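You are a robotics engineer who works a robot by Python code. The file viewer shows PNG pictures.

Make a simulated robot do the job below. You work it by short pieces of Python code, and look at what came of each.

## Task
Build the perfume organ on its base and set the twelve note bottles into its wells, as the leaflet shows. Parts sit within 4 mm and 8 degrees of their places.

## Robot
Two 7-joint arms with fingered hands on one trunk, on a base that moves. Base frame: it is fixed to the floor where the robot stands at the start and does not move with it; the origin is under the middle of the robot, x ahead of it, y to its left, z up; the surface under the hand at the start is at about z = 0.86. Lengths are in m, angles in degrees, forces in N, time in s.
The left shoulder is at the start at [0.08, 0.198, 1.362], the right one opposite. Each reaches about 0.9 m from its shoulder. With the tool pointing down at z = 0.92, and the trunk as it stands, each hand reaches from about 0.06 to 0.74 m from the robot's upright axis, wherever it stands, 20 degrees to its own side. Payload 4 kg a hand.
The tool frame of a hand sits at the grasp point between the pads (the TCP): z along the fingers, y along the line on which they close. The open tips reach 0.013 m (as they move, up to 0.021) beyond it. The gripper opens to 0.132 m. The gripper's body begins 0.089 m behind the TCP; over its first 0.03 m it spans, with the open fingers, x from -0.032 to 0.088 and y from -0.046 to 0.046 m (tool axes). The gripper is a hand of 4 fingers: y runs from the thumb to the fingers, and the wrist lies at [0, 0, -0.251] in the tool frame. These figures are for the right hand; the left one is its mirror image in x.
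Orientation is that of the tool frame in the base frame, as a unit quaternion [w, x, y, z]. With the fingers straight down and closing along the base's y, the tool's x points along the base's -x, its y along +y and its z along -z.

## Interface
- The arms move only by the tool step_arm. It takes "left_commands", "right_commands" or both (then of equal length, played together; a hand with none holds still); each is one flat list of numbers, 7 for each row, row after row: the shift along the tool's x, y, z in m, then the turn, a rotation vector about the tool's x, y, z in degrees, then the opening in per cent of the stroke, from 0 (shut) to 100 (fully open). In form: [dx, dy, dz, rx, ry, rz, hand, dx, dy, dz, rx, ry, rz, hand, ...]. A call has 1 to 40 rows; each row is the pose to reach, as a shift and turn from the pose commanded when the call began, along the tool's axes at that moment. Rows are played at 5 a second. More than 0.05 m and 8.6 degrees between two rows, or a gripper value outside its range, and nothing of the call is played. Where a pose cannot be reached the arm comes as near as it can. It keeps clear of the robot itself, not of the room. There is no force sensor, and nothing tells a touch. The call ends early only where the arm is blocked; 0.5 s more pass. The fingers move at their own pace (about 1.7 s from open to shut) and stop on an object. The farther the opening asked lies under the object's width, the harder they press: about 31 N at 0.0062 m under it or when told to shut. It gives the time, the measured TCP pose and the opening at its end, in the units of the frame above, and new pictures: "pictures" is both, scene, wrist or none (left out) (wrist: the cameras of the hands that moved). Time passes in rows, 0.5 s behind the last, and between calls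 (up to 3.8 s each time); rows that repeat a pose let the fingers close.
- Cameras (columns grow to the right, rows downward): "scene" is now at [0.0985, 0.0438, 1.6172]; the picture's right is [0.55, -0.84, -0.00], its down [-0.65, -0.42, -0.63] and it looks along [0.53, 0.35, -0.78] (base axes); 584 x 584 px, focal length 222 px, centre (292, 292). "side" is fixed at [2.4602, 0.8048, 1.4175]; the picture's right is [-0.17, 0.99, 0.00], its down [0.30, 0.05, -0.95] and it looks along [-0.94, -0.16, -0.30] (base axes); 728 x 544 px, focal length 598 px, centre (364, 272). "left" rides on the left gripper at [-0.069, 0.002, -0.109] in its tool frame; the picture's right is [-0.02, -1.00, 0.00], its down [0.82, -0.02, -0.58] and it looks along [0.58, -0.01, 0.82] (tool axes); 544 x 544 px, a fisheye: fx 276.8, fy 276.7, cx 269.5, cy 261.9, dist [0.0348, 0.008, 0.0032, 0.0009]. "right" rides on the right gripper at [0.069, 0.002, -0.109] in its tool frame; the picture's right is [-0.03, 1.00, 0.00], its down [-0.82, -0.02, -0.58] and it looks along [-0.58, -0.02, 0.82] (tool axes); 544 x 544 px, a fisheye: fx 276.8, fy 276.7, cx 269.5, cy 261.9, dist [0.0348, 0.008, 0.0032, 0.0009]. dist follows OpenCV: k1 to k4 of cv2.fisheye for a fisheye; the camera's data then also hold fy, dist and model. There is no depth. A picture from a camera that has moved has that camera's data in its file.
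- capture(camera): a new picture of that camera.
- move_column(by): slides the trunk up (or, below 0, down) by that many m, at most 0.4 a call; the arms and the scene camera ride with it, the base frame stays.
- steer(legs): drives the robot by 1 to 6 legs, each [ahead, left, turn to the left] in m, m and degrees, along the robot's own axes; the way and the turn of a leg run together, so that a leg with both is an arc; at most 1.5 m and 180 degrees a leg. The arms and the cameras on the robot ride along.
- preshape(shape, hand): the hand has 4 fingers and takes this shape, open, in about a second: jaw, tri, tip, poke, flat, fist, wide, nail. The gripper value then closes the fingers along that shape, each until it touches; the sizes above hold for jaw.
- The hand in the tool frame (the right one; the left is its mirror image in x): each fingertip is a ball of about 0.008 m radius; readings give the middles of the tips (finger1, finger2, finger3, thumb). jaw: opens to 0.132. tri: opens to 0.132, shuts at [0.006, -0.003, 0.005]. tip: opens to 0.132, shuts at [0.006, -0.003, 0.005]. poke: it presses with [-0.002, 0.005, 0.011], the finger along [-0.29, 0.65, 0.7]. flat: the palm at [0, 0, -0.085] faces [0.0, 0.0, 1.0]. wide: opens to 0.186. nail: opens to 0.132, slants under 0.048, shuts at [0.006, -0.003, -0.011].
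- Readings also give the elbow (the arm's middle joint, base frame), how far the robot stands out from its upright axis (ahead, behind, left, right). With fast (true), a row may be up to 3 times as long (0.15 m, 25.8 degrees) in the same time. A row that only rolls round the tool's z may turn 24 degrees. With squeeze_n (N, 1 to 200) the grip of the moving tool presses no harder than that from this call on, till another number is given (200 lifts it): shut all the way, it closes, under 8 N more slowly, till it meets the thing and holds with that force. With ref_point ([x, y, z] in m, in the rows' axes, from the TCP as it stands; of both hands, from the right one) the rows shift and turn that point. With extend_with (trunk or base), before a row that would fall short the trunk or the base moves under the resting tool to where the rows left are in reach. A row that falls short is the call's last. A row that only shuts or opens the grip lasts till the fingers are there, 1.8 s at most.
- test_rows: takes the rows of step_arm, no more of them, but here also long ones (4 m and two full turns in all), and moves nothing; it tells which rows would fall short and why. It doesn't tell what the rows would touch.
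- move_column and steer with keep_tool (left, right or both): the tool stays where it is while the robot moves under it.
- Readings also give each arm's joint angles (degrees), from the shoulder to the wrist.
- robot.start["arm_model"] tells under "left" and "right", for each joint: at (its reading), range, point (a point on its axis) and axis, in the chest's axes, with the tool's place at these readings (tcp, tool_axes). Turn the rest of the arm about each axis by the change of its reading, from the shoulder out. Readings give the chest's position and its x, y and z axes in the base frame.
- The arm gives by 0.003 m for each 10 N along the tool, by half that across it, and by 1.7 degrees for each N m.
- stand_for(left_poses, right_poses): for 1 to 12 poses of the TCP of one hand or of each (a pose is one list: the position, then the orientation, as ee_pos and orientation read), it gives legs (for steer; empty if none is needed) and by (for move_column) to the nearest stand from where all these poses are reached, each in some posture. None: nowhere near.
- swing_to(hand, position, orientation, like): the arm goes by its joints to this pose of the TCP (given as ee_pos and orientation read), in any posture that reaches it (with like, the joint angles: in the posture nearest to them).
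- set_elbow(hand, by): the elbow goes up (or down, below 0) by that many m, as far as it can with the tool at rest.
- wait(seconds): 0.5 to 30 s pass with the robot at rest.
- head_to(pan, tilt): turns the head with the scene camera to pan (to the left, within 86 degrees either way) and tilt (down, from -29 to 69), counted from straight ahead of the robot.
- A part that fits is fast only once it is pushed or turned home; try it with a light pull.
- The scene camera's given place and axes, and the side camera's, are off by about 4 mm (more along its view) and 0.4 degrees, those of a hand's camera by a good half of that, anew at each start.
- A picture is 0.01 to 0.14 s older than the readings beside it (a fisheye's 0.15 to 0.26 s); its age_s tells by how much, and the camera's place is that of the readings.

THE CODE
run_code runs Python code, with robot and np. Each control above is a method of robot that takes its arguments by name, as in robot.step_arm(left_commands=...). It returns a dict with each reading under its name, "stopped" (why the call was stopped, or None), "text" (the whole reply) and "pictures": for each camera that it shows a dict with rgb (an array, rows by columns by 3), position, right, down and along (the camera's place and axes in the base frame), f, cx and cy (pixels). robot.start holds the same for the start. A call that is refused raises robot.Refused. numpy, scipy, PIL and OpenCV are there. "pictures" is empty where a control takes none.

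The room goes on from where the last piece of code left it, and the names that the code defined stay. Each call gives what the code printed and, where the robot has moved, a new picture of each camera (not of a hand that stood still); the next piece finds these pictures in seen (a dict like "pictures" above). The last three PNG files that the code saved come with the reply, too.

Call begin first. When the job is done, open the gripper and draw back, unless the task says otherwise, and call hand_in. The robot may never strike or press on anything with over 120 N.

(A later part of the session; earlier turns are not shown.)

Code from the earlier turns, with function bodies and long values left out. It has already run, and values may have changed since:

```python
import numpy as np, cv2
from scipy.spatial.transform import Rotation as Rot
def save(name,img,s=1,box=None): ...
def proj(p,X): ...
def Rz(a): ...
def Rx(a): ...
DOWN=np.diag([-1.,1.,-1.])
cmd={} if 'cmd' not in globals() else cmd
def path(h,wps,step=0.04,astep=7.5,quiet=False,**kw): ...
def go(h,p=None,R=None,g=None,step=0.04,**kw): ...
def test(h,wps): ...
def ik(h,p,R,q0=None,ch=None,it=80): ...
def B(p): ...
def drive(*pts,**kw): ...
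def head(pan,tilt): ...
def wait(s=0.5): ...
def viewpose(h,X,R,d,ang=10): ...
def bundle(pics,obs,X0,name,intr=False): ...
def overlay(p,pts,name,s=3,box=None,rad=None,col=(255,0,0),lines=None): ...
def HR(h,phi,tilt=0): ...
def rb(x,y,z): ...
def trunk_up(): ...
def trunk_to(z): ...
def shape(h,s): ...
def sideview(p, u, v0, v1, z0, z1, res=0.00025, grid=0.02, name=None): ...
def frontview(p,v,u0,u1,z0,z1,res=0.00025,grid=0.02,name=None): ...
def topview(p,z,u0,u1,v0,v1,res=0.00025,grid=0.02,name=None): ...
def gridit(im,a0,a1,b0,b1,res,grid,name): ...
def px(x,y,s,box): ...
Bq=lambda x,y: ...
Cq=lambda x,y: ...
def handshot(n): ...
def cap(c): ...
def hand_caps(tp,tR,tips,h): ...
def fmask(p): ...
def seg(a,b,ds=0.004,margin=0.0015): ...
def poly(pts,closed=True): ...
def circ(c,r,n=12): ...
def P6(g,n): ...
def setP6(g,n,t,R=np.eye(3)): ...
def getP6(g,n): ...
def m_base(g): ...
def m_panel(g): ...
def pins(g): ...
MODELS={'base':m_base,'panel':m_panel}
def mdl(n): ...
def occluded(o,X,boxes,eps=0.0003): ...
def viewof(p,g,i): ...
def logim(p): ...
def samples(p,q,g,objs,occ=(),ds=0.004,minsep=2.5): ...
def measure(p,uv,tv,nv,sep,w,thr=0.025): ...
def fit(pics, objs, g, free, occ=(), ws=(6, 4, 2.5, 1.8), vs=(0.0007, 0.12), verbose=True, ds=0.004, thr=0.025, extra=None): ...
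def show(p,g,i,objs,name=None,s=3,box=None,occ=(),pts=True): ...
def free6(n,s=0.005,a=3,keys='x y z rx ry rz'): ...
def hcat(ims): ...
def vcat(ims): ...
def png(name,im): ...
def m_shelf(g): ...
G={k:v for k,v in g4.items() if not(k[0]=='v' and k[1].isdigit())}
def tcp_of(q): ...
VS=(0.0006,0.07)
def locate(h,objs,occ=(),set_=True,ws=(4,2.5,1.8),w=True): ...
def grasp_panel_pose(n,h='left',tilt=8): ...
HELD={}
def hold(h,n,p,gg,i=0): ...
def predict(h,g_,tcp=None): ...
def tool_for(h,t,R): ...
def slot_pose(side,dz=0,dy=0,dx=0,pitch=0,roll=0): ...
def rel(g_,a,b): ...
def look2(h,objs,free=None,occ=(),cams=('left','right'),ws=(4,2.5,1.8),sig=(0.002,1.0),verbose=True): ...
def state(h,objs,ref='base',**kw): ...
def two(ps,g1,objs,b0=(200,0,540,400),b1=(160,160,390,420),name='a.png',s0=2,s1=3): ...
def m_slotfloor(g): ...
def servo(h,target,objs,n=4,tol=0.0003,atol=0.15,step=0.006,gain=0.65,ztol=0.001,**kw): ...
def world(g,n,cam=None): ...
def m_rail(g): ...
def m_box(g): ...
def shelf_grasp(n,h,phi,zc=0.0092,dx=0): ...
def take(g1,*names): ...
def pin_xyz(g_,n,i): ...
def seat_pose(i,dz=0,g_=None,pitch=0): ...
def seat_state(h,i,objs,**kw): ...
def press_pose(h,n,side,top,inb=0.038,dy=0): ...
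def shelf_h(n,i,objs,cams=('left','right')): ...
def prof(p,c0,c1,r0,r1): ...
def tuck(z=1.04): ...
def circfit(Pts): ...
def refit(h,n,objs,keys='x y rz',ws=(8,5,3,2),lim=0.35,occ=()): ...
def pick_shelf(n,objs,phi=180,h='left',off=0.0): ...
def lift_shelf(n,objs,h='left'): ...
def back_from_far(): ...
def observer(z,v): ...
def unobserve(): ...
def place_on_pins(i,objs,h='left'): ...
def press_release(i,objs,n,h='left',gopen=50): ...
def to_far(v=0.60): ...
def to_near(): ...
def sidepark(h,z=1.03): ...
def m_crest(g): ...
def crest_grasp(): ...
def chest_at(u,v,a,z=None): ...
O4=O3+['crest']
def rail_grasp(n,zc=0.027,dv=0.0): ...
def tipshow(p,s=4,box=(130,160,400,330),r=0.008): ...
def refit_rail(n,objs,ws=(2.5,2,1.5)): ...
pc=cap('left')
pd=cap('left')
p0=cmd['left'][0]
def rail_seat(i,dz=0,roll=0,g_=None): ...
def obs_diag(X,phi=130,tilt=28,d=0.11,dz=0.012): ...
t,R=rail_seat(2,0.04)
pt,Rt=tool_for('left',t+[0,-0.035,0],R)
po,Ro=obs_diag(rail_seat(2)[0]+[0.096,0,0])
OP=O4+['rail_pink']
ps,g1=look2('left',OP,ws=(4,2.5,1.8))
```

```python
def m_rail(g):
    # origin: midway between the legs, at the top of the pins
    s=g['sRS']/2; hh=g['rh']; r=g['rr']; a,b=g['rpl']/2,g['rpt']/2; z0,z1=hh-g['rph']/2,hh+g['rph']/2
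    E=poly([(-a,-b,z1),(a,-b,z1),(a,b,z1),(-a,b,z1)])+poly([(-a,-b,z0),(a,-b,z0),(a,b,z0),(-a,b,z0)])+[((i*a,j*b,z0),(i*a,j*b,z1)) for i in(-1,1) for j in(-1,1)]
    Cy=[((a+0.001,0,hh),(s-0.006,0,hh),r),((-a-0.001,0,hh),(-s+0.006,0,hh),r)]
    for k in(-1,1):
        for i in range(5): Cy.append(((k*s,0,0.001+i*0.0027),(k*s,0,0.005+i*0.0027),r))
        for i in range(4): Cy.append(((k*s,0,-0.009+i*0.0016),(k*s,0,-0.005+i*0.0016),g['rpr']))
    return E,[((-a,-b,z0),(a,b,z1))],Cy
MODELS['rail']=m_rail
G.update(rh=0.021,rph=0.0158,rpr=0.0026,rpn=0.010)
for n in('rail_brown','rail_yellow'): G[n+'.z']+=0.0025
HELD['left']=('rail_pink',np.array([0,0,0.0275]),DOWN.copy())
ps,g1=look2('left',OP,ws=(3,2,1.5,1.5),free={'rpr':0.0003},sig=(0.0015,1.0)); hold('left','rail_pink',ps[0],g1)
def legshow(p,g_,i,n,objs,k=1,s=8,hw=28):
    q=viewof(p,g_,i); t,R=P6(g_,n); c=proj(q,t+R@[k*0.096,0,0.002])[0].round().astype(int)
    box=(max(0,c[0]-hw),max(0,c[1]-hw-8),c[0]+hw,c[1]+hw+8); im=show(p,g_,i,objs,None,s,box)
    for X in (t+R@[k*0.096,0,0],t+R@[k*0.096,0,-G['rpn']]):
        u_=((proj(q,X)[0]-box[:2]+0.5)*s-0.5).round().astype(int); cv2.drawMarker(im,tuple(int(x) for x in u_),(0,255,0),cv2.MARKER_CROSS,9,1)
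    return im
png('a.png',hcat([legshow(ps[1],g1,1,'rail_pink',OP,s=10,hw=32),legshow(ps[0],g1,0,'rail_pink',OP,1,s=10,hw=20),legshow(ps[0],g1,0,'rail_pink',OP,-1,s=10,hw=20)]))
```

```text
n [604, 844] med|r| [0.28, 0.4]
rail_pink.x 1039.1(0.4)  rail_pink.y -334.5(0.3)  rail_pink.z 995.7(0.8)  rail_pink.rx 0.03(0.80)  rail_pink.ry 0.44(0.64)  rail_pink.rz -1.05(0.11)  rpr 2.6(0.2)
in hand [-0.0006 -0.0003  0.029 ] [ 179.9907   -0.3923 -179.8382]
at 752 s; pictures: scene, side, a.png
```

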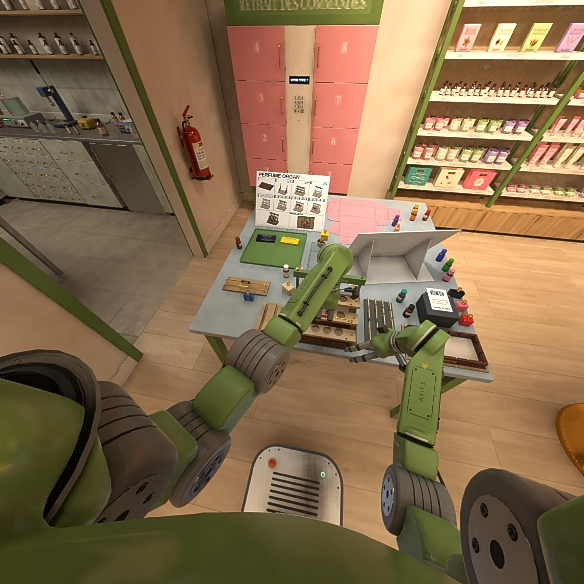

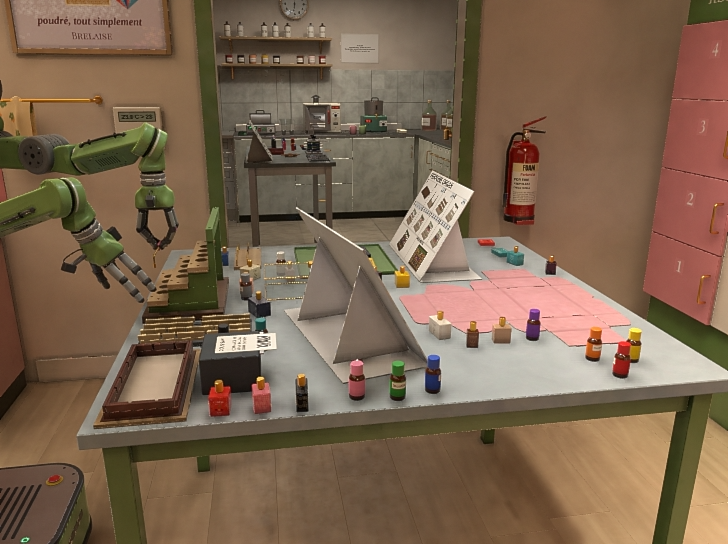

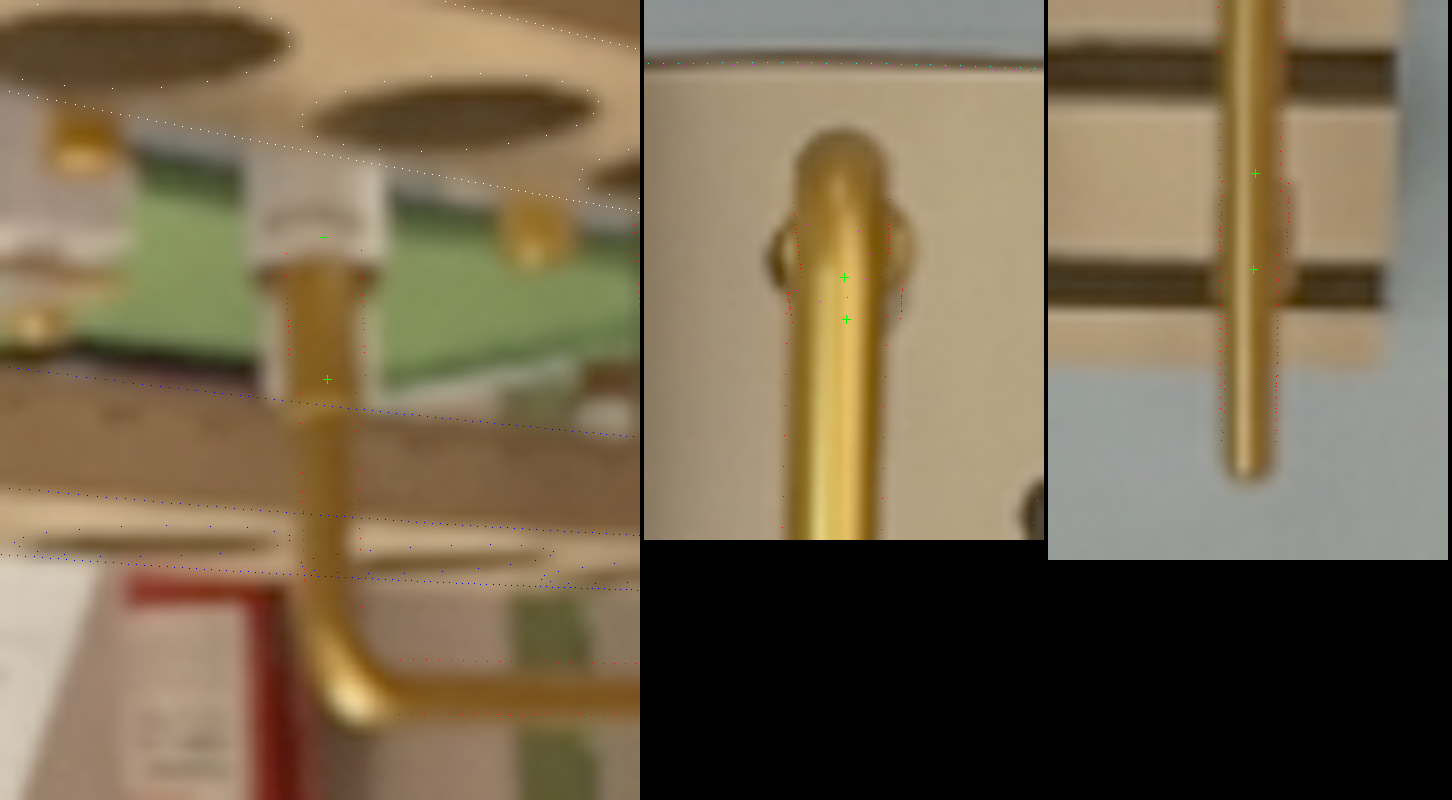

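```python
G.update(rr=0.0016,rh=0.0195,rpn=0.011,rpt=0.004)
for n in('rail_brown','rail_yellow'): G[n+'.z']+=0.0015
def m_rail(g):
    s=g['sRS']/2; hh=g['rh']; r=g['rr']; a,b=g['rpl']/2,g['rpt']/2; z0,z1=hh-g['rph']/2,hh+g['rph']/2
    E=poly([(-a,-b,z1),(a,-b,z1),(a,b,z1),(-a,b,z1)])+poly([(-a,-b,z0),(a,-b,z0),(a,b,z0),(-a,b,z0)])+[((i*a,j*b,z0),(i*a,j*b,z1)) for i in(-1,1) for j in(-1,1)]
    Cy=[((a+0.001,0,hh),(s-0.007,0,hh),r),((-a-0.001,0,hh),(-s+0.007,0,hh),r)]
    for k in(-1,1):
        for i in range(5): Cy.append(((k*s,0,0.001+i*0.0022),(k*s,0,0.005+i*0.0022),r))
        for i in range(5): Cy.append(((k*s,0,-0.011+i*0.0017),(k*s,0,-0.007+i*0.0017),g['rpr']))
    return E,[((-a,-b,z0),(a,b,z1))],Cy
MODELS['rail']=m_rail
HELD['left']=('rail_pink',np.array([-0.0006,0,0.0268]),HELD['left'][2])
ps,g1=look2('left',OP,ws=(3,2,1.5,1.5),sig=(0.0015,1.0)); hold('left','rail_pink',ps[0],g1)
def legs3(ps,g1,n,objs,name='a.png'): png(name,hcat([legshow(ps[1],g1,1,n,objs,s=10,hw=32),legshow(ps[0],g1,0,n,objs,1,s=10,hw=20),legshow(ps[0],g1,0,n,objs,-1,s=10,hw=20)]))
legs3(ps,g1,'rail_pink',OP,'b.png')
t,R=rail_seat(2,0.018)
ps,g1=servo('left',(t+[0,-0.009,0],R),OP,n=3,step=0.008,ws=(3,2,1.5,1.5))
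legs3(ps,g1,'rail_pink',OP)
```

```text
n [604, 835] med|r| [0.29, 0.41]
rail_pink.x 1039.1(0.4)  rail_pink.y -334.7(0.3)  rail_pink.z 997.2(0.7)  rail_pink.rx -0.34(0.81)  rail_pink.ry 0.37(0.62)  rail_pink.rz -0.77(0.12)
in hand [-0.0006 -0.0005  0.0275] [179.6104  -0.3216 179.8679]
 servo err mm [ -0.04 -26.86  26.51] deg [-0.6   0.37  0.24] med [0.29, 0.38] inhand [-0.5 -0.6 27.9]
 servo err mm [-1.1   0.48  0.52] deg [-0.46  0.38 -0.38] med [0.29, 0.4] inhand [-0.7 -0.7 27.2]
 servo err mm [ 0.15 -0.02  1.63] deg [-0.19  0.17  0.17] med [0.3, 0.4] inhand [-1.1 -0.7 26.8]
at 756 s; pictures: scene, left, side, b.png, a.png
```

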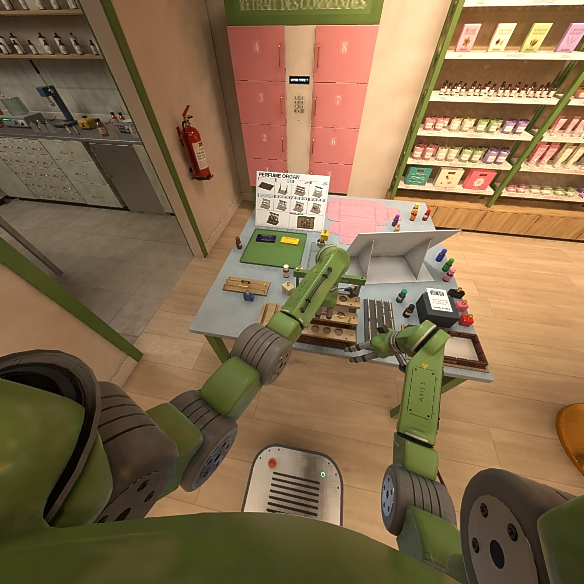

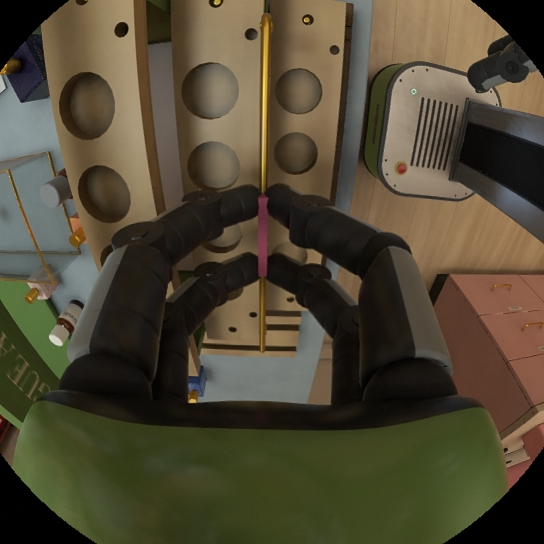

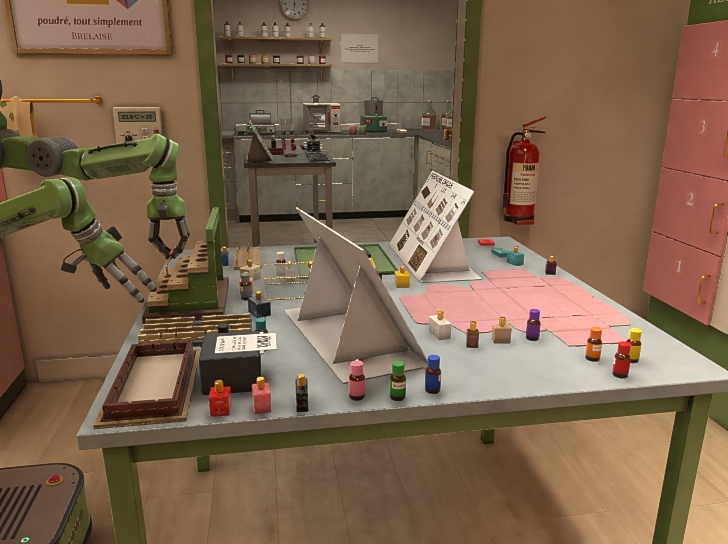

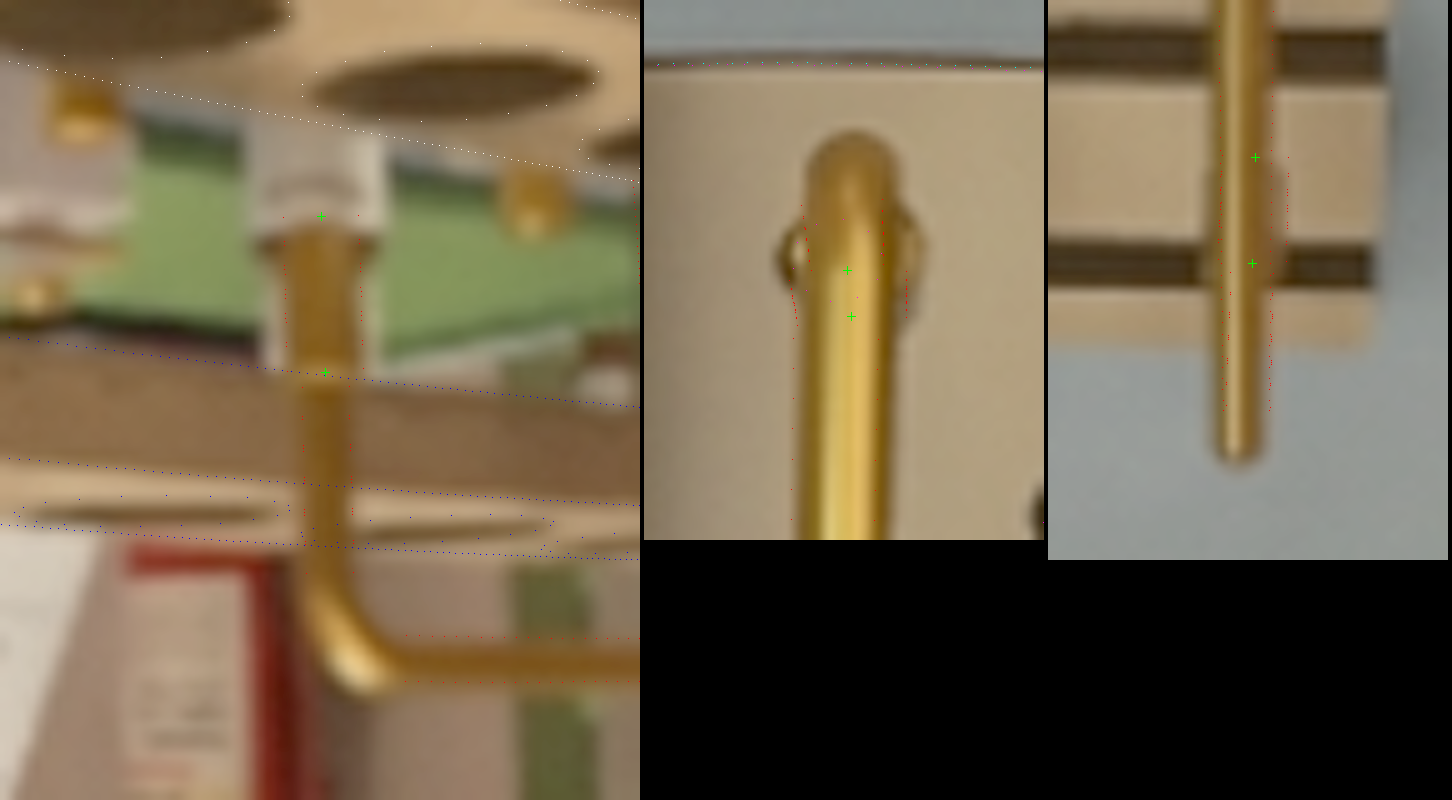

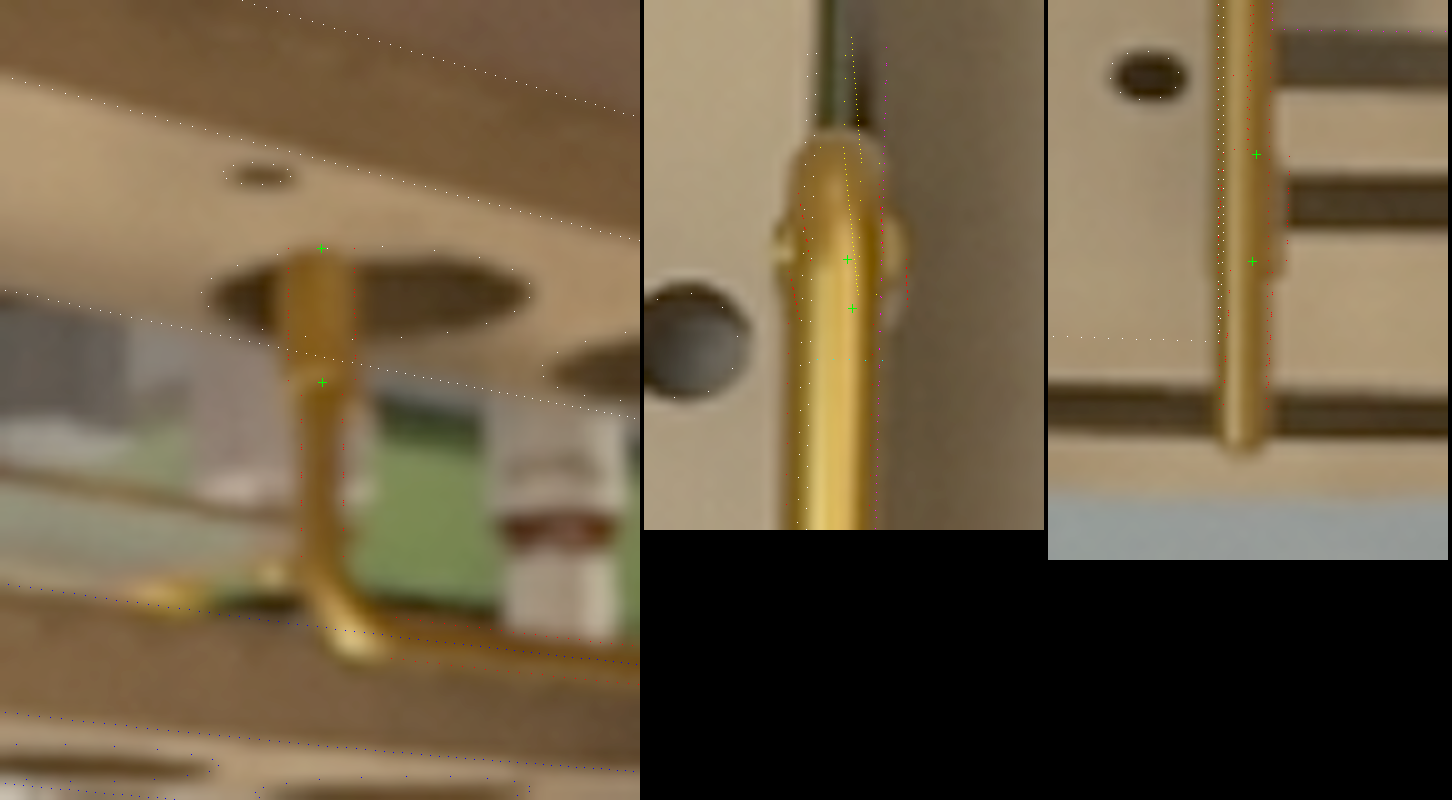

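```python
src='''
def ring(c,ax,r,n=20):
    ax=np.array(ax,float); ax/=np.linalg.norm(ax); e1=np.cross(ax,[0,1,0.]) if abs(ax[1])<0.9 else np.cross(ax,[1,0,0.]); e1/=np.linalg.norm(e1); e2=np.cross(ax,e1)
    th=np.linspace(0,2*np.pi,n,endpoint=False)[:,None]; return np.array(c,float)+r*(e1*np.cos(th)+e2*np.sin(th))
def rail_parts(g):
    s=g['sRS']/2; hh=g['rh']; r=g['rr']; a=g['rpl']/2; rb_=g['rbend']; P=[]
    for k in(-1,1):
        cl=[((k*x,0,hh),(k,0,0)) for x in np.linspace(a,s-rb_,6)]
        cl+=[((k*(s-rb_+rb_*np.sin(t)),0,hh-rb_+rb_*np.cos(t)),(k*np.cos(t),0,-np.sin(t))) for t in np.radians([22.5,45,67.5,90])]
        cl+=[((k*s,0,0),(0,0,-1))]
        R_=[ring(c,d,r) for c,d in cl]
        P+=[(np.vstack([R_[i],R_[i+1]]),1) for i in range(len(R_)-1)]
        P.append((np.vstack([ring((k*s,0,0),(0,0,1),g['rpr']),ring((k*s,0,-g['rpn']),(0,0,1),g['rpr'])]),1))
    P.append((np.array([(i*a,j*g['rpt']/2,hh+l*g['rph']/2) for i in(-1,1) for j in(-1,1) for l in(-1,1)]),0))
    return P
def sil_samples(p,q,parts,t,R,boxes=(),step=2.0):
    UV=[proj(q,P_@R.T+t) for P_,_ in parts]; H=[cv2.convexHull((u*64).astype(np.int32),returnPoints=False).ravel() for u in UV]
    HP=[UV[i][H[i]].astype(np.float32) for i in range(len(parts))]; out=[]
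    for i,(P_,kind) in enumerate(parts):
        if not kind: continue
        h=H[i]; u=UV[i][h]; X=P_[h]; u2=np.roll(u,-1,0); X2=np.roll(X,-1,0); L=np.linalg.norm(u2-u,axis=1); cum=np.r_[0,np.cumsum(L)]; cen=u.mean(0)
        for s_ in np.arange(step/2,cum[-1],step):
            j=np.searchsorted(cum,s_)-1; f=(s_-cum[j])/L[j]; d=(u2[j]-u[j])/L[j]; n_=np.array([d[1],-d[0]]); x=X[j]+(X2[j]-X[j])*f; uu=u[j]+(u2[j]-u[j])*f
            if n_@(uu-cen)<0: n_=-n_
            if any(cv2.pointPolygonTest(HP[m],(float(uu[0]+1.0*n_[0]),float(uu[1]+1.0*n_[1])),False)>=0 for m in range(len(parts)) if m!=i): continue
            out.append(np.r_[x,n_,kind])
    if not out: return np.zeros((0,3)),np.zeros((0,2)),np.zeros((0,2)),np.zeros(0)
    out=np.array(out); X=out[:,:3]; nv=out[:,3:5]; Xw=X@R.T+t; uv=proj(q,Xw); H_,W_=p['rgb'].shape[:2]
    ok=(uv[:,0]>4)&(uv[:,0]<W_-5)&(uv[:,1]>4)&(uv[:,1]<H_-5)&~occluded(q['position'],Xw,boxes,0.0005)
    X,uv,nv,kd=X[ok],uv[ok],nv[ok],out[ok,5]; ok=fmask(p)[uv[:,1].round().astype(int),uv[:,0].round().astype(int)]==0
    return X[ok],uv[ok],nv[ok],kd[ok]
def sil_measure(p,uv,nv,w,mode='blue',thr=7):
    if 'f32' not in p: p['f32']=p['rgb'].astype(np.float32)
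    s=np.arange(-w-1,w+1.01,0.25); tv=nv[:,::-1]*[1,-1]; prof=0
    for a in(-0.8,0,0.8):
        Pp=uv[:,None]+nv[:,None]*s[None,:,None]+a*tv[:,None]
        prof=prof+cv2.remap(p['f32'],Pp[...,0].astype(np.float32),Pp[...,1].astype(np.float32),cv2.INTER_CUBIC,borderMode=cv2.BORDER_REPLICATE)/3
    d=prof[:,4:]-prof[:,:-4]; s=s[2:-2]
    gr=d[...,2] if mode=='blue' else np.linalg.norm(d,axis=2)/np.sqrt(3)
    pk=np.zeros_like(gr,bool); pk[:,1:-1]=(gr[:,1:-1]>=gr[:,:-2])&(gr[:,1:-1]>gr[:,2:])
    scr=np.where(pk&(gr>thr)&(np.abs(s)[None]<=w),np.sqrt(np.abs(gr))*np.exp(-0.5*(s/(0.9*w))**2),0)
    i=scr.argmax(1); r=np.arange(len(i)); ok=scr[r,i]>0; i=np.clip(i,1,len(s)-2)
    a,b,c=gr[r,i-1],gr[r,i],gr[r,i+1]; off=s[i]+0.25*np.clip(0.5*(a-c)/np.minimum(a-2*b+c,-1e-9),-1,1)
    return off,np.clip(b/25,0.2,1),ok
def sil_fit(pq,parts,t,R,sig=(0.0015,0.0015,0.0015,1.5,1.0,1.0),boxes=(),ws=(2.5,2,1.5),mode='blue',thr=7,verbose=True):
    # pq: (picture, view); pose changes along the world axes; one outline bias for each picture
    t0,R0=t.copy(),R.copy(); sg=np.r_[sig,[0.4]*len(pq)]; x=np.zeros(len(sg))
    def pose_(x): v=x*sg; return t0+v[:3],Rot.from_rotvec(np.radians(v[3:6])).as_matrix()@R0
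    for w in ws:
        t,R=pose_(x); M=[]
        for i,(p,q) in enumerate(pq):
            X,uv,nv,kd=sil_samples(p,q,parts,t,R,boxes)
            if len(X)==0: M.append((X,uv,nv,np.zeros(0))); continue
            uv=uv+nv*x[6+i]*0.4; off,wt,ok=sil_measure(p,uv,nv,w,mode,thr); M.append((X[ok],(uv+nv*off[:,None])[ok],nv[ok],wt[ok]))
        def res(x):
            t,R=pose_(x); return [((proj(q,m[0]@R.T+t)-m[1])*m[2]).sum(1)+x[6+i]*0.4 if len(m[0]) else np.zeros(0) for i,((p,q),m) in enumerate(zip(pq,M))]
        wt=np.concatenate([m[3] for m in M])
        for it in range(2):
            r=np.concatenate(res(x)); J=np.array([(np.concatenate(res(x+0.01*e))-r)/0.01 for e in np.eye(len(x))]).T; dx=np.zeros(len(x))
            for _ in range(6):
                rr=r+J@dx; Wt=wt/(1+(rr/(0.3*w))**2)/0.8**2; Hh=J.T@(J*Wt[:,None])+np.eye(len(x)); dx=-np.linalg.solve(Hh,J.T@(Wt*r)+x)
            x=x+dx
    r=res(x); sd=np.sqrt(np.diag(np.linalg.inv(Hh)))*sg; sil_fit.M=M; sil_fit.sd=sd; sil_fit.r=r; sil_fit.bias=(x*sg)[6:]; k=np.array([1000]*3+[1]*(len(x)-3))
    if verbose: print(' sil n',[len(a) for a in r],'med',[round(float(np.median(np.abs(a))),2) for a in r if len(a)],'d',(x*sg*k).round(2),'sd',(sd*k).round(2)[:6])
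    return pose_(x)
def sil_show(p,q,parts,t,R,c,hw=20,hh=28,s=10,boxes=(),marks=()):
    c=np.round(c).astype(int); box=(max(0,c[0]-hw),max(0,c[1]-hh),c[0]+hw,c[1]+hh)
    im=cv2.resize(p['rgb'][box[1]:box[3],box[0]:box[2]],None,fx=s,fy=s,interpolation=cv2.INTER_CUBIC); im=(255*(im/255.)**0.7).astype(np.uint8)
    X,uv,nv,kd=sil_samples(p,q,parts,t,R,boxes,step=1.0)
    for U,col in [(uv,(255,0,0))]+[(proj(q,m),(0,255,255)) for m in marks]:
        for u_ in U:
            cc=((u_-box[:2]+0.5)*s-0.5).round().astype(int)
            if 0<=cc[0]<im.shape[1]-1 and 0<=cc[1]<im.shape[0]-1: im[cc[1]:cc[1]+2,cc[0]:cc[0]+2]=col
    return im
'''
open('lib9.py','w').write(src); exec(src)
G['rbend']=0.004
def rail_look(n,i,objs,sig=(0.001,0.001,0.001,1.2,0.6,0.5),name='a.png',pics=None,verbose=True,upd_=True):
    if pics is None: wait(); pics=[cap('left'),cap('right')]
    g1=fit(pics,objs,G,free6('shelf_%d'%i,0.0004,0.1,'x y z rz'),vs=VS,ws=(3,2,1.5),verbose=False)
    qs=[viewof(p,g1,k) for k,p in enumerate(pics)]; tp,tR=tcp_of(qs[0]); _,th,Rh=HELD['left']
    boxes=[b for o in objs if not o.startswith('rail') for b in world(g1,o)[1]]; parts=rail_parts(G)
    t,R=sil_fit(list(zip(pics,qs)),parts,tp+tR@th,tR@Rh,sig,boxes,verbose=verbose)
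    if upd_: HELD['left']=(n,tR.T@(t-tp),tR.T@R)
    ts,Rs=P6(g1,'shelf_%d'%i); holes=[ts+Rs@[k*0.096,G['sRy'],G['st']] for k in(-1,1)]
    e=[t+R@[k*0.096,0,-G['rpn']]-h_ for k,h_ in zip((-1,1),holes)]
    print('  tips L',(e[0]*1000).round(1),'R',(e[1]*1000).round(1),'roll',round(Rot.from_matrix(R).as_euler('xyz',degrees=True)[0],1),'| tcp-cmd',((tp-cmd['left'][0])*1000).round(1),'| inhand',(tR.T@(t-tp)*1000).round(1),np.degrees(Rot.from_matrix(tR.T@R@DOWN.T).as_rotvec()).round(1))
    if name:
        mk=[ring(h_,(0,0,1),G['srr'],16) for h_ in holes]; f=lambda k,j,hw:sil_show(pics[k],qs[k],parts,t,R,proj(qs[k],t+R@[j*0.096,0,0])[0],hw,36,9,boxes,mk)
        png(name,hcat([f(1,1,30),f(1,-1,20),f(0,1,20),f(0,-1,20)]))
    rail_look.last=dict(pics=pics,g=g1,t=t,R=R,tp=tp,tR=tR,e=e,holes=holes); return rail_look.last
print(HELD['left'])
for k in range(2): L=rail_look('rail_pink',2,O4,pics=ps)
```

```text
('rail_pink', array([-0.0011, -0.0007,  0.0268]), array([[-0.9999,  0.0003, -0.0112],
       [ 0.0002,  0.9998,  0.0175],
       [ 0.0112,  0.0175, -0.9998]]))
 sil n [302, 85] med [0.18, 0.49] d [-0.05  0.52 -0.67  1.22 -0.1  -0.01  0.39 -0.19] sd [0.11 0.1  0.17 0.29 0.14 0.03]
  tips L [ 0.2 -8.2  8.1] R [ 0.2 -7.9  8.4] roll 1.0 | tcp-cmd [-0.  -0.1  0. ] | inhand [-1.  -0.2 27.5] [-0.2  0.6 -0. ]
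 sil n [305, 94] med [0.19, 0.41] d [ 0.1   0.03 -0.38  0.06  0.44  0.02  0.41  0.16] sd [0.1  0.1  0.18 0.29 0.13 0.03]
  tips L [ 0.2 -8.2  8.4] R [ 0.2 -7.8  7.3] roll 1.1 | tcp-cmd [-0.  -0.1  0. ] | inhand [-1.1 -0.2 27.9] [-0.3  1.  -0. ]
at 756 s; pictures: a.png
```

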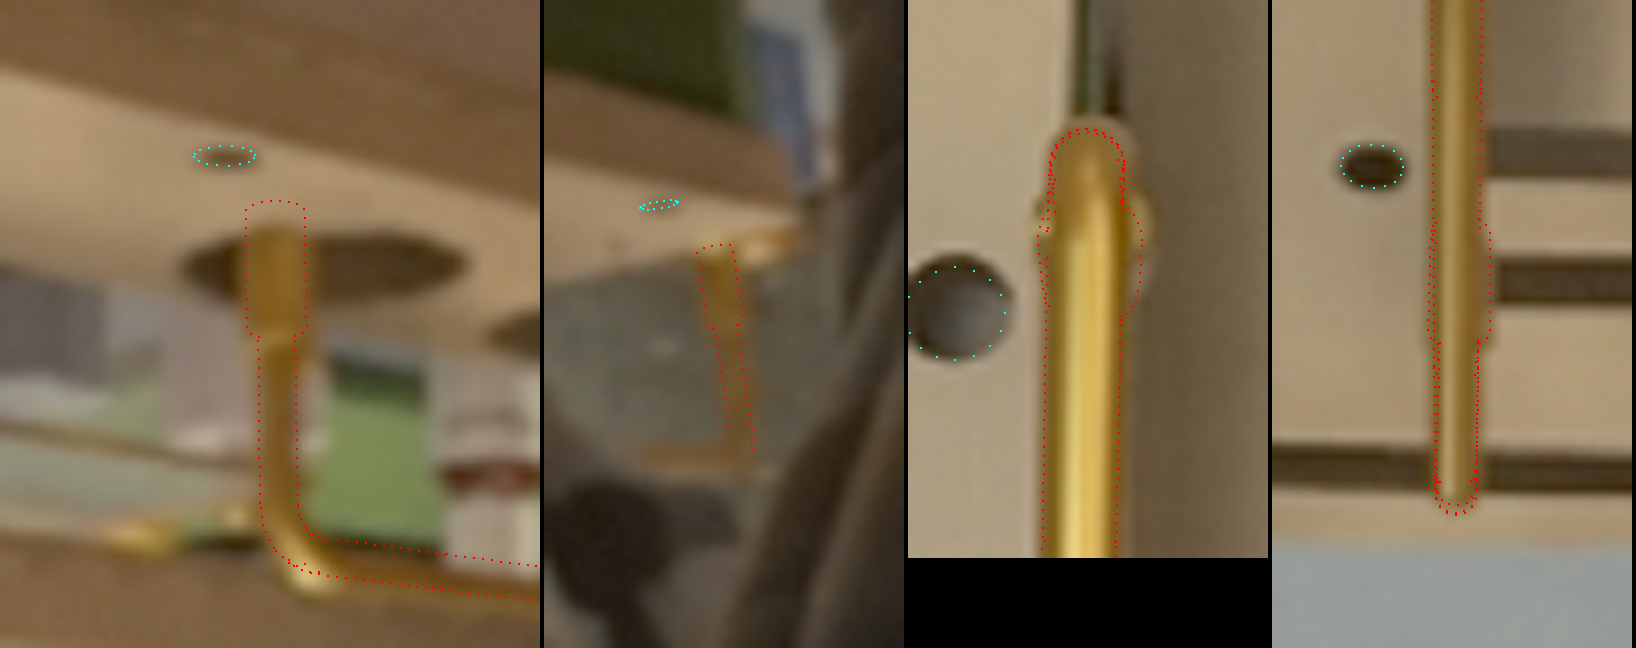

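```python
src=src.replace("off,wt,ok=sil_measure(p,uv,nv,w,mode,thr)","off,wt,ok=sil_measure(p,uv,nv,w,mode if p['cam']=='left' else 'any',thr if p['cam']=='left' else 4)")
open('lib9.py','w').write(src); exec(src)
G.update(rpn=0.010,rh=0.020)
HELD['left']=('rail_pink',np.array([-0.001,-0.0002,0.0268]),Rot.from_rotvec(np.radians([-0.2,0.6,0])).as_matrix()@DOWN)
for k in range(2): L=rail_look('rail_pink',2,O4,pics=ps,name='b.png')
def rail_move(L,dz,roll=0,gain=1.0,dv=0,step=0.003,atol=0.0):
    # bring the pin tips to dz over the holes
    t,R=L['t'],L['R']; tipc=t+R@[0,0,-G['rpn']]; hc=np.mean(L['holes'],0); d=L['holes'][1]-L['holes'][0]
    Rg=Rz(np.degrees(np.arctan2(d[1],d[0])))@Rx(roll); rv=Rot.from_matrix(Rg@R.T).as_rotvec(); e=hc+[0,dv,dz]-tipc
    rv=rv*np.where(np.abs(rv)>np.radians(0.8),1,gain); e=e*np.where(np.abs(e)>0.002,1,gain); dR=Rot.from_rotvec(rv).as_matrix()
    cmd['left']=(L['tp'],L['tR']); go('left',tipc+e+dR@(L['tp']-tipc),dR@L['tR'],step=step,quiet=True)
rail_move(L,0.003); L=rail_look('rail_pink',2,O4)
```

```text
sil n [303, 118] med [0.19, 0.31] d [-0.1   0.09 -0.72  0.23 -0.05  0.01  0.36  0.23] sd [0.11 0.1  0.19 0.3  0.14 0.03]
  tips L [ 0.  -8.1  9. ] R [ 0.1 -7.8  9.4] roll 1.2 | tcp-cmd [-0.  -0.1  0. ] | inhand [-0.9 -0.1 27.5] [-0.4  0.6 -0. ]
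 sil n [304, 117] med [0.19, 0.31] d [ 0.01  0.02 -0.12  0.06 -0.09 -0.    0.36  0.23] sd [0.11 0.11 0.19 0.31 0.14 0.03]
  tips L [ 0.1 -8.1  8.8] R [ 0.1 -7.8  9.4] roll 1.3 | tcp-cmd [-0.  -0.1  0. ] | inhand [-0.9 -0.1 27.6] [-0.5  0.5 -0. ]
 sil n [314, 120] med [0.15, 0.21] d [ 0.16 -0.18  0.47 -0.35  0.36 -0.03  0.53  0.17] sd [0.09 0.08 0.16 0.25 0.12 0.02]
  tips L [0.1 0.5 3. ] R [0.1 0.8 2.9] roll -0.2 | tcp-cmd [ 0.1  0.8 -0.5] | inhand [-1.1 -0.3 27.2] [-0.1  0.8  0. ]
at 758 s; pictures: scene, left, side, b.png, a.png
```

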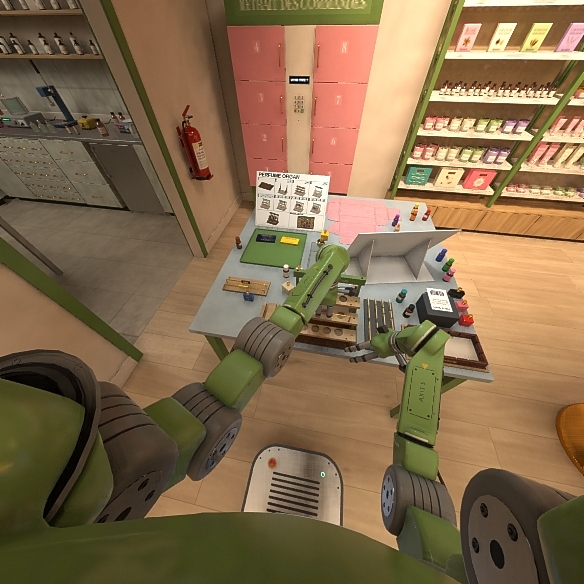

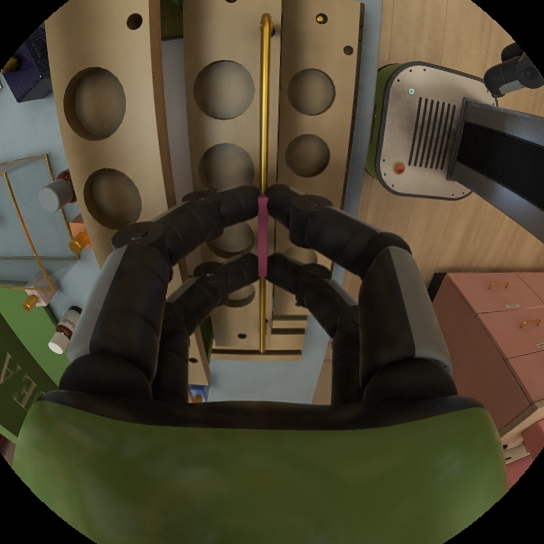

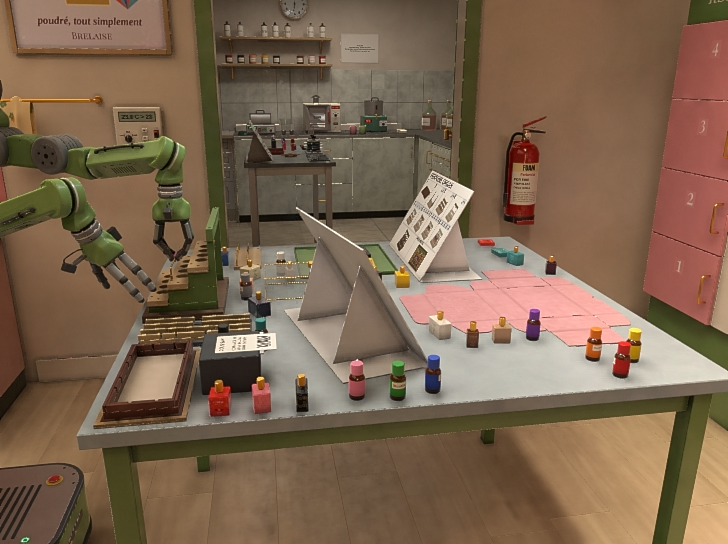

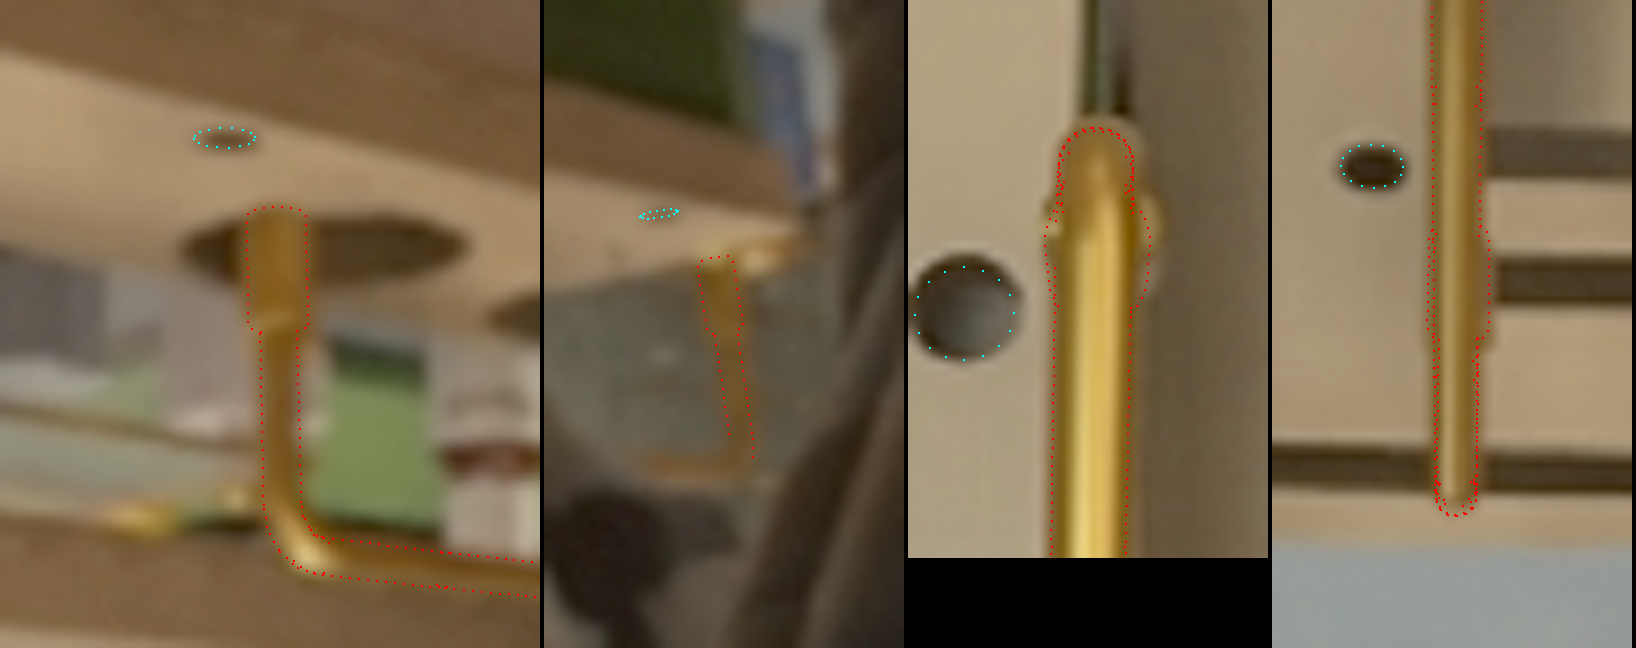

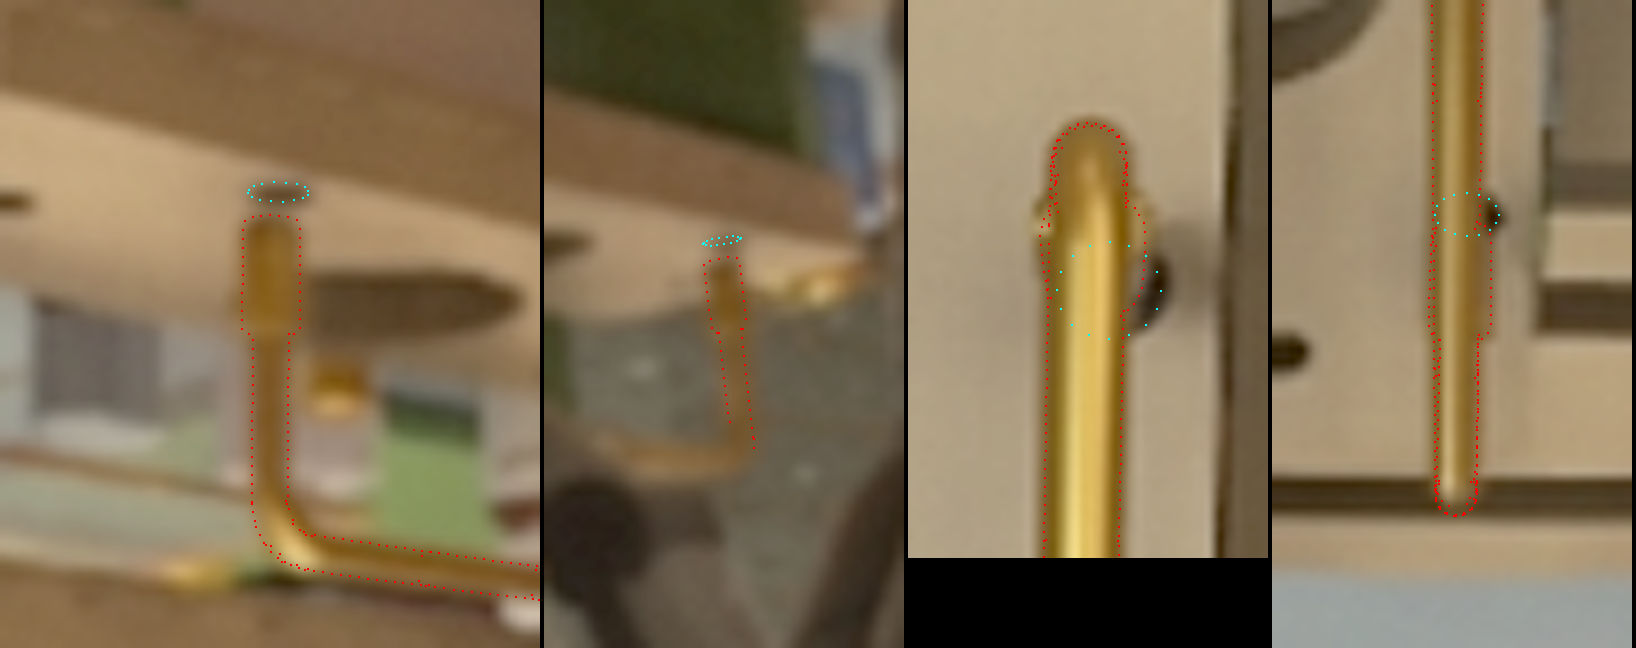

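```python
def rail_servo(n,i,objs,dz=0.0025,roll=0,tol=0.0003,N=10,L=None):
    for k in range(N):
        if L is None or k: L=rail_look(n,i,objs,verbose=False,sig=(0.0005,0.0005,0.0005,0.6,0.3,0.3))
        e=np.array(L['e'])
        if np.abs(e[:,:2]).max()<tol and np.abs(e[:,2]-dz).max()<0.0012: break
        rail_move(L,dz,roll,gain=0.6)
    return L
L=rail_servo('rail_pink',2,O4,L=L)
if np.abs(np.array(L['e'])[:,:2]).max()<0.0004:
    cmd['left']=(L['tp'],L['tR']); go('left',cmd['left'][0]+[0,0,-np.mean(np.array(L['e'])[:,2])-0.003],step=0.001,quiet=True)
    L=rail_look('rail_pink',2,O4,upd_=False)
```

```text
tips L [ 0.3 -0.6  3.4] R [ 0.3 -0.3  3. ] roll -0.2 | tcp-cmd [ 0.2 -0.6  0.4] | inhand [-1.2 -0.3 27.1] [-0.1  0.9  0. ]
  tips L [ 0.1 -0.2  2.8] R [0.1 0.  2.4] roll -0.0 | tcp-cmd [ 0.2  0.2 -0.5] | inhand [-1.1 -0.2 26.8] [-0.3  1.   0. ]
 sil n [316, 105] med [0.13, 0.3] d [ 0.18 -0.19 -1.08 -0.56 -0.65 -0.01  0.53  0.15] sd [0.09 0.12 0.16 0.37 0.13 0.02]
  tips L [ 0.2 -0.1 -5.7] R [ 0.2 -0.  -4. ] roll -0.5 | tcp-cmd [ 0.2  0.4 -0.7] | inhand [-1.2 -0.4 27.9] [0.2 0.3 0. ]
at 762 s; pictures: scene, left, side, a.png
```

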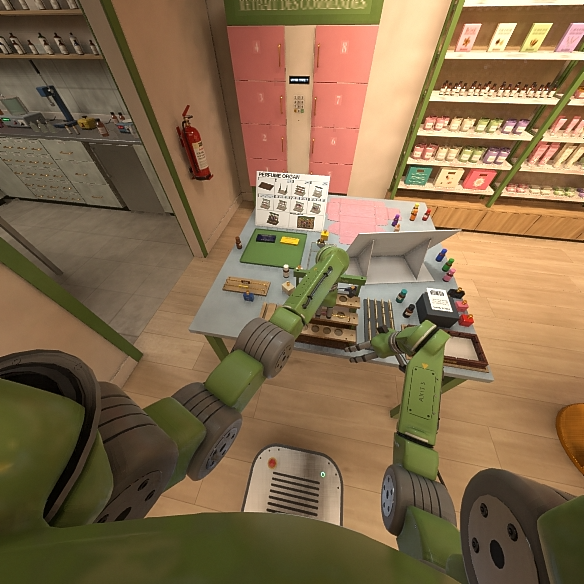

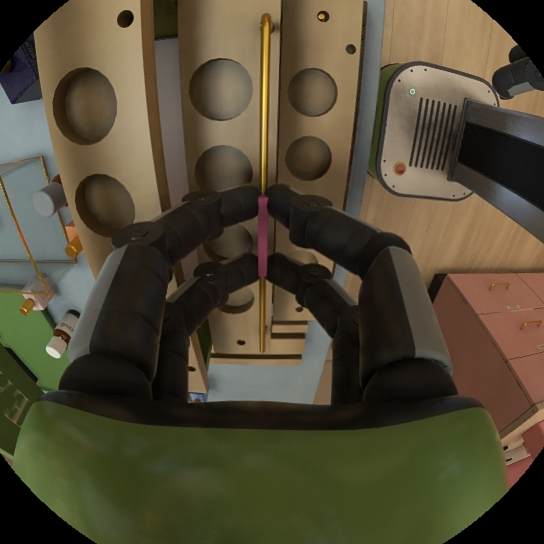

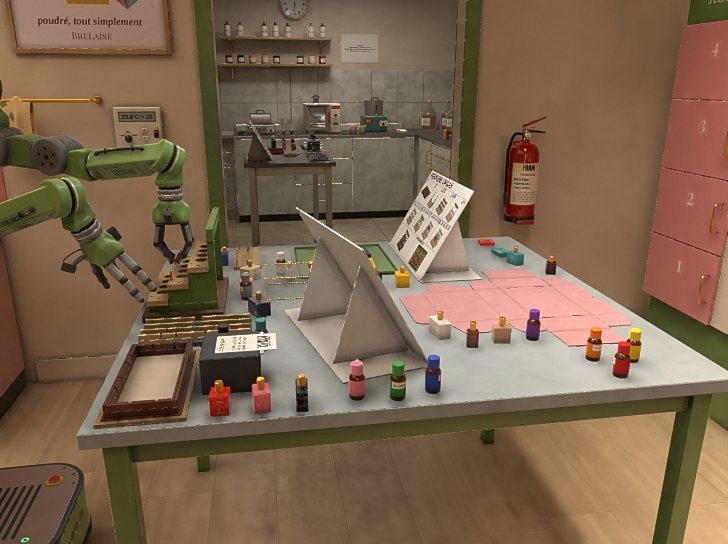

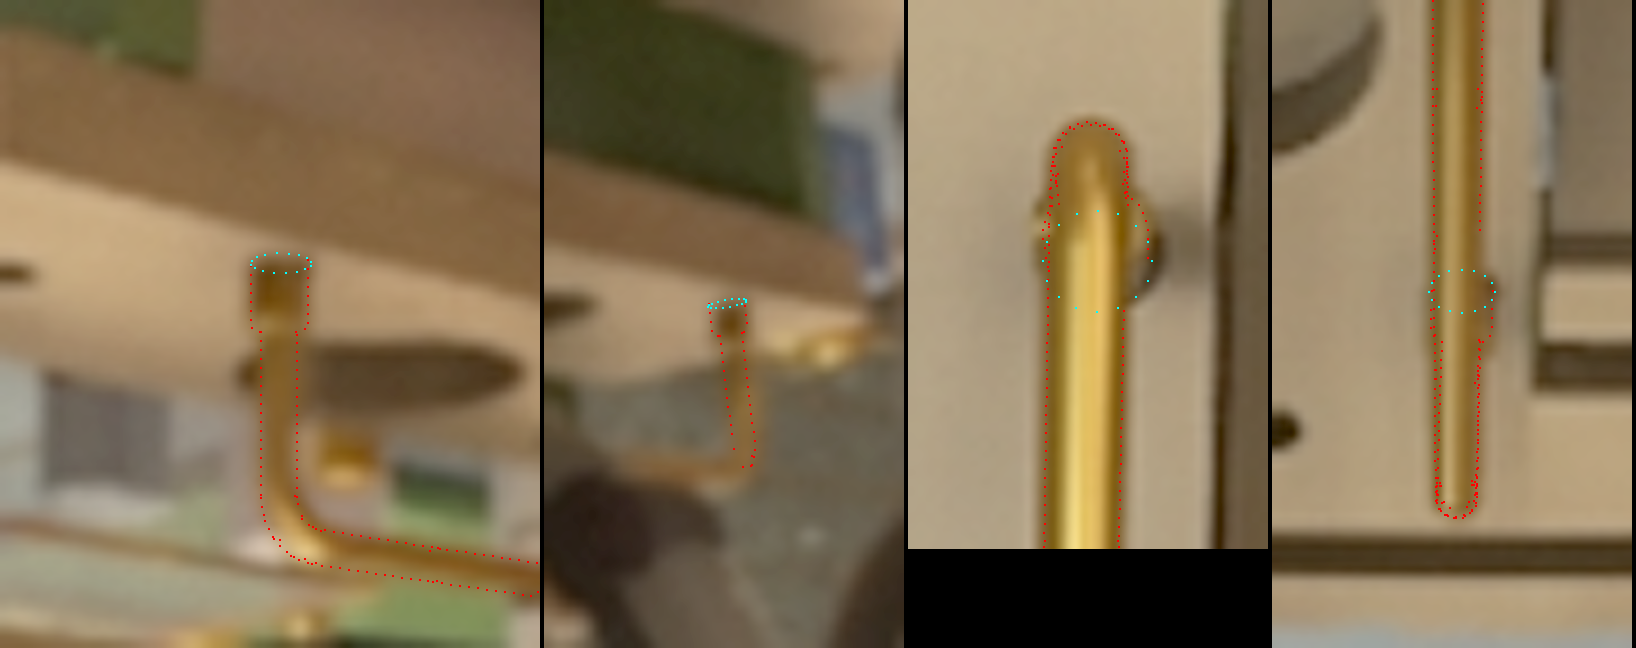

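```python
for d in (0.0035,0.003,0.003):
    go('left',cmd['left'][0]+[0,0,-d],step=0.001,quiet=True); L=rail_look('rail_pink',2,O4,upd_=False,verbose=False)
    if L['tp'][2]-cmd['left'][0][2]>0.002: break
```

```text
tips L [-0.1  0.3 -8.5] R [-0.1  0.4 -7.8] roll -0.0 | tcp-cmd [ 0.   0.5 -0.5] | inhand [-1.1 -0.2 27.9] [-0.4  0.5  0.1]
  tips L [ 0.6  0.3 -9.6] R [ 0.6  0.3 -8.4] roll -0.1 | tcp-cmd [0.7 0.5 1.7] | inhand [-1.  -0.2 28. ] [-0.3  0.8 -0.1]
  tips L [ 0.4  0.5 -9.8] R [ 0.4  0.5 -8.6] roll 0.3 | tcp-cmd [0.4 0.5 4.1] | inhand [-1.1 -0.1 27.6] [-0.5  0.8 -0.2]
at 767 s; pictures: scene, left, side, a.png
```

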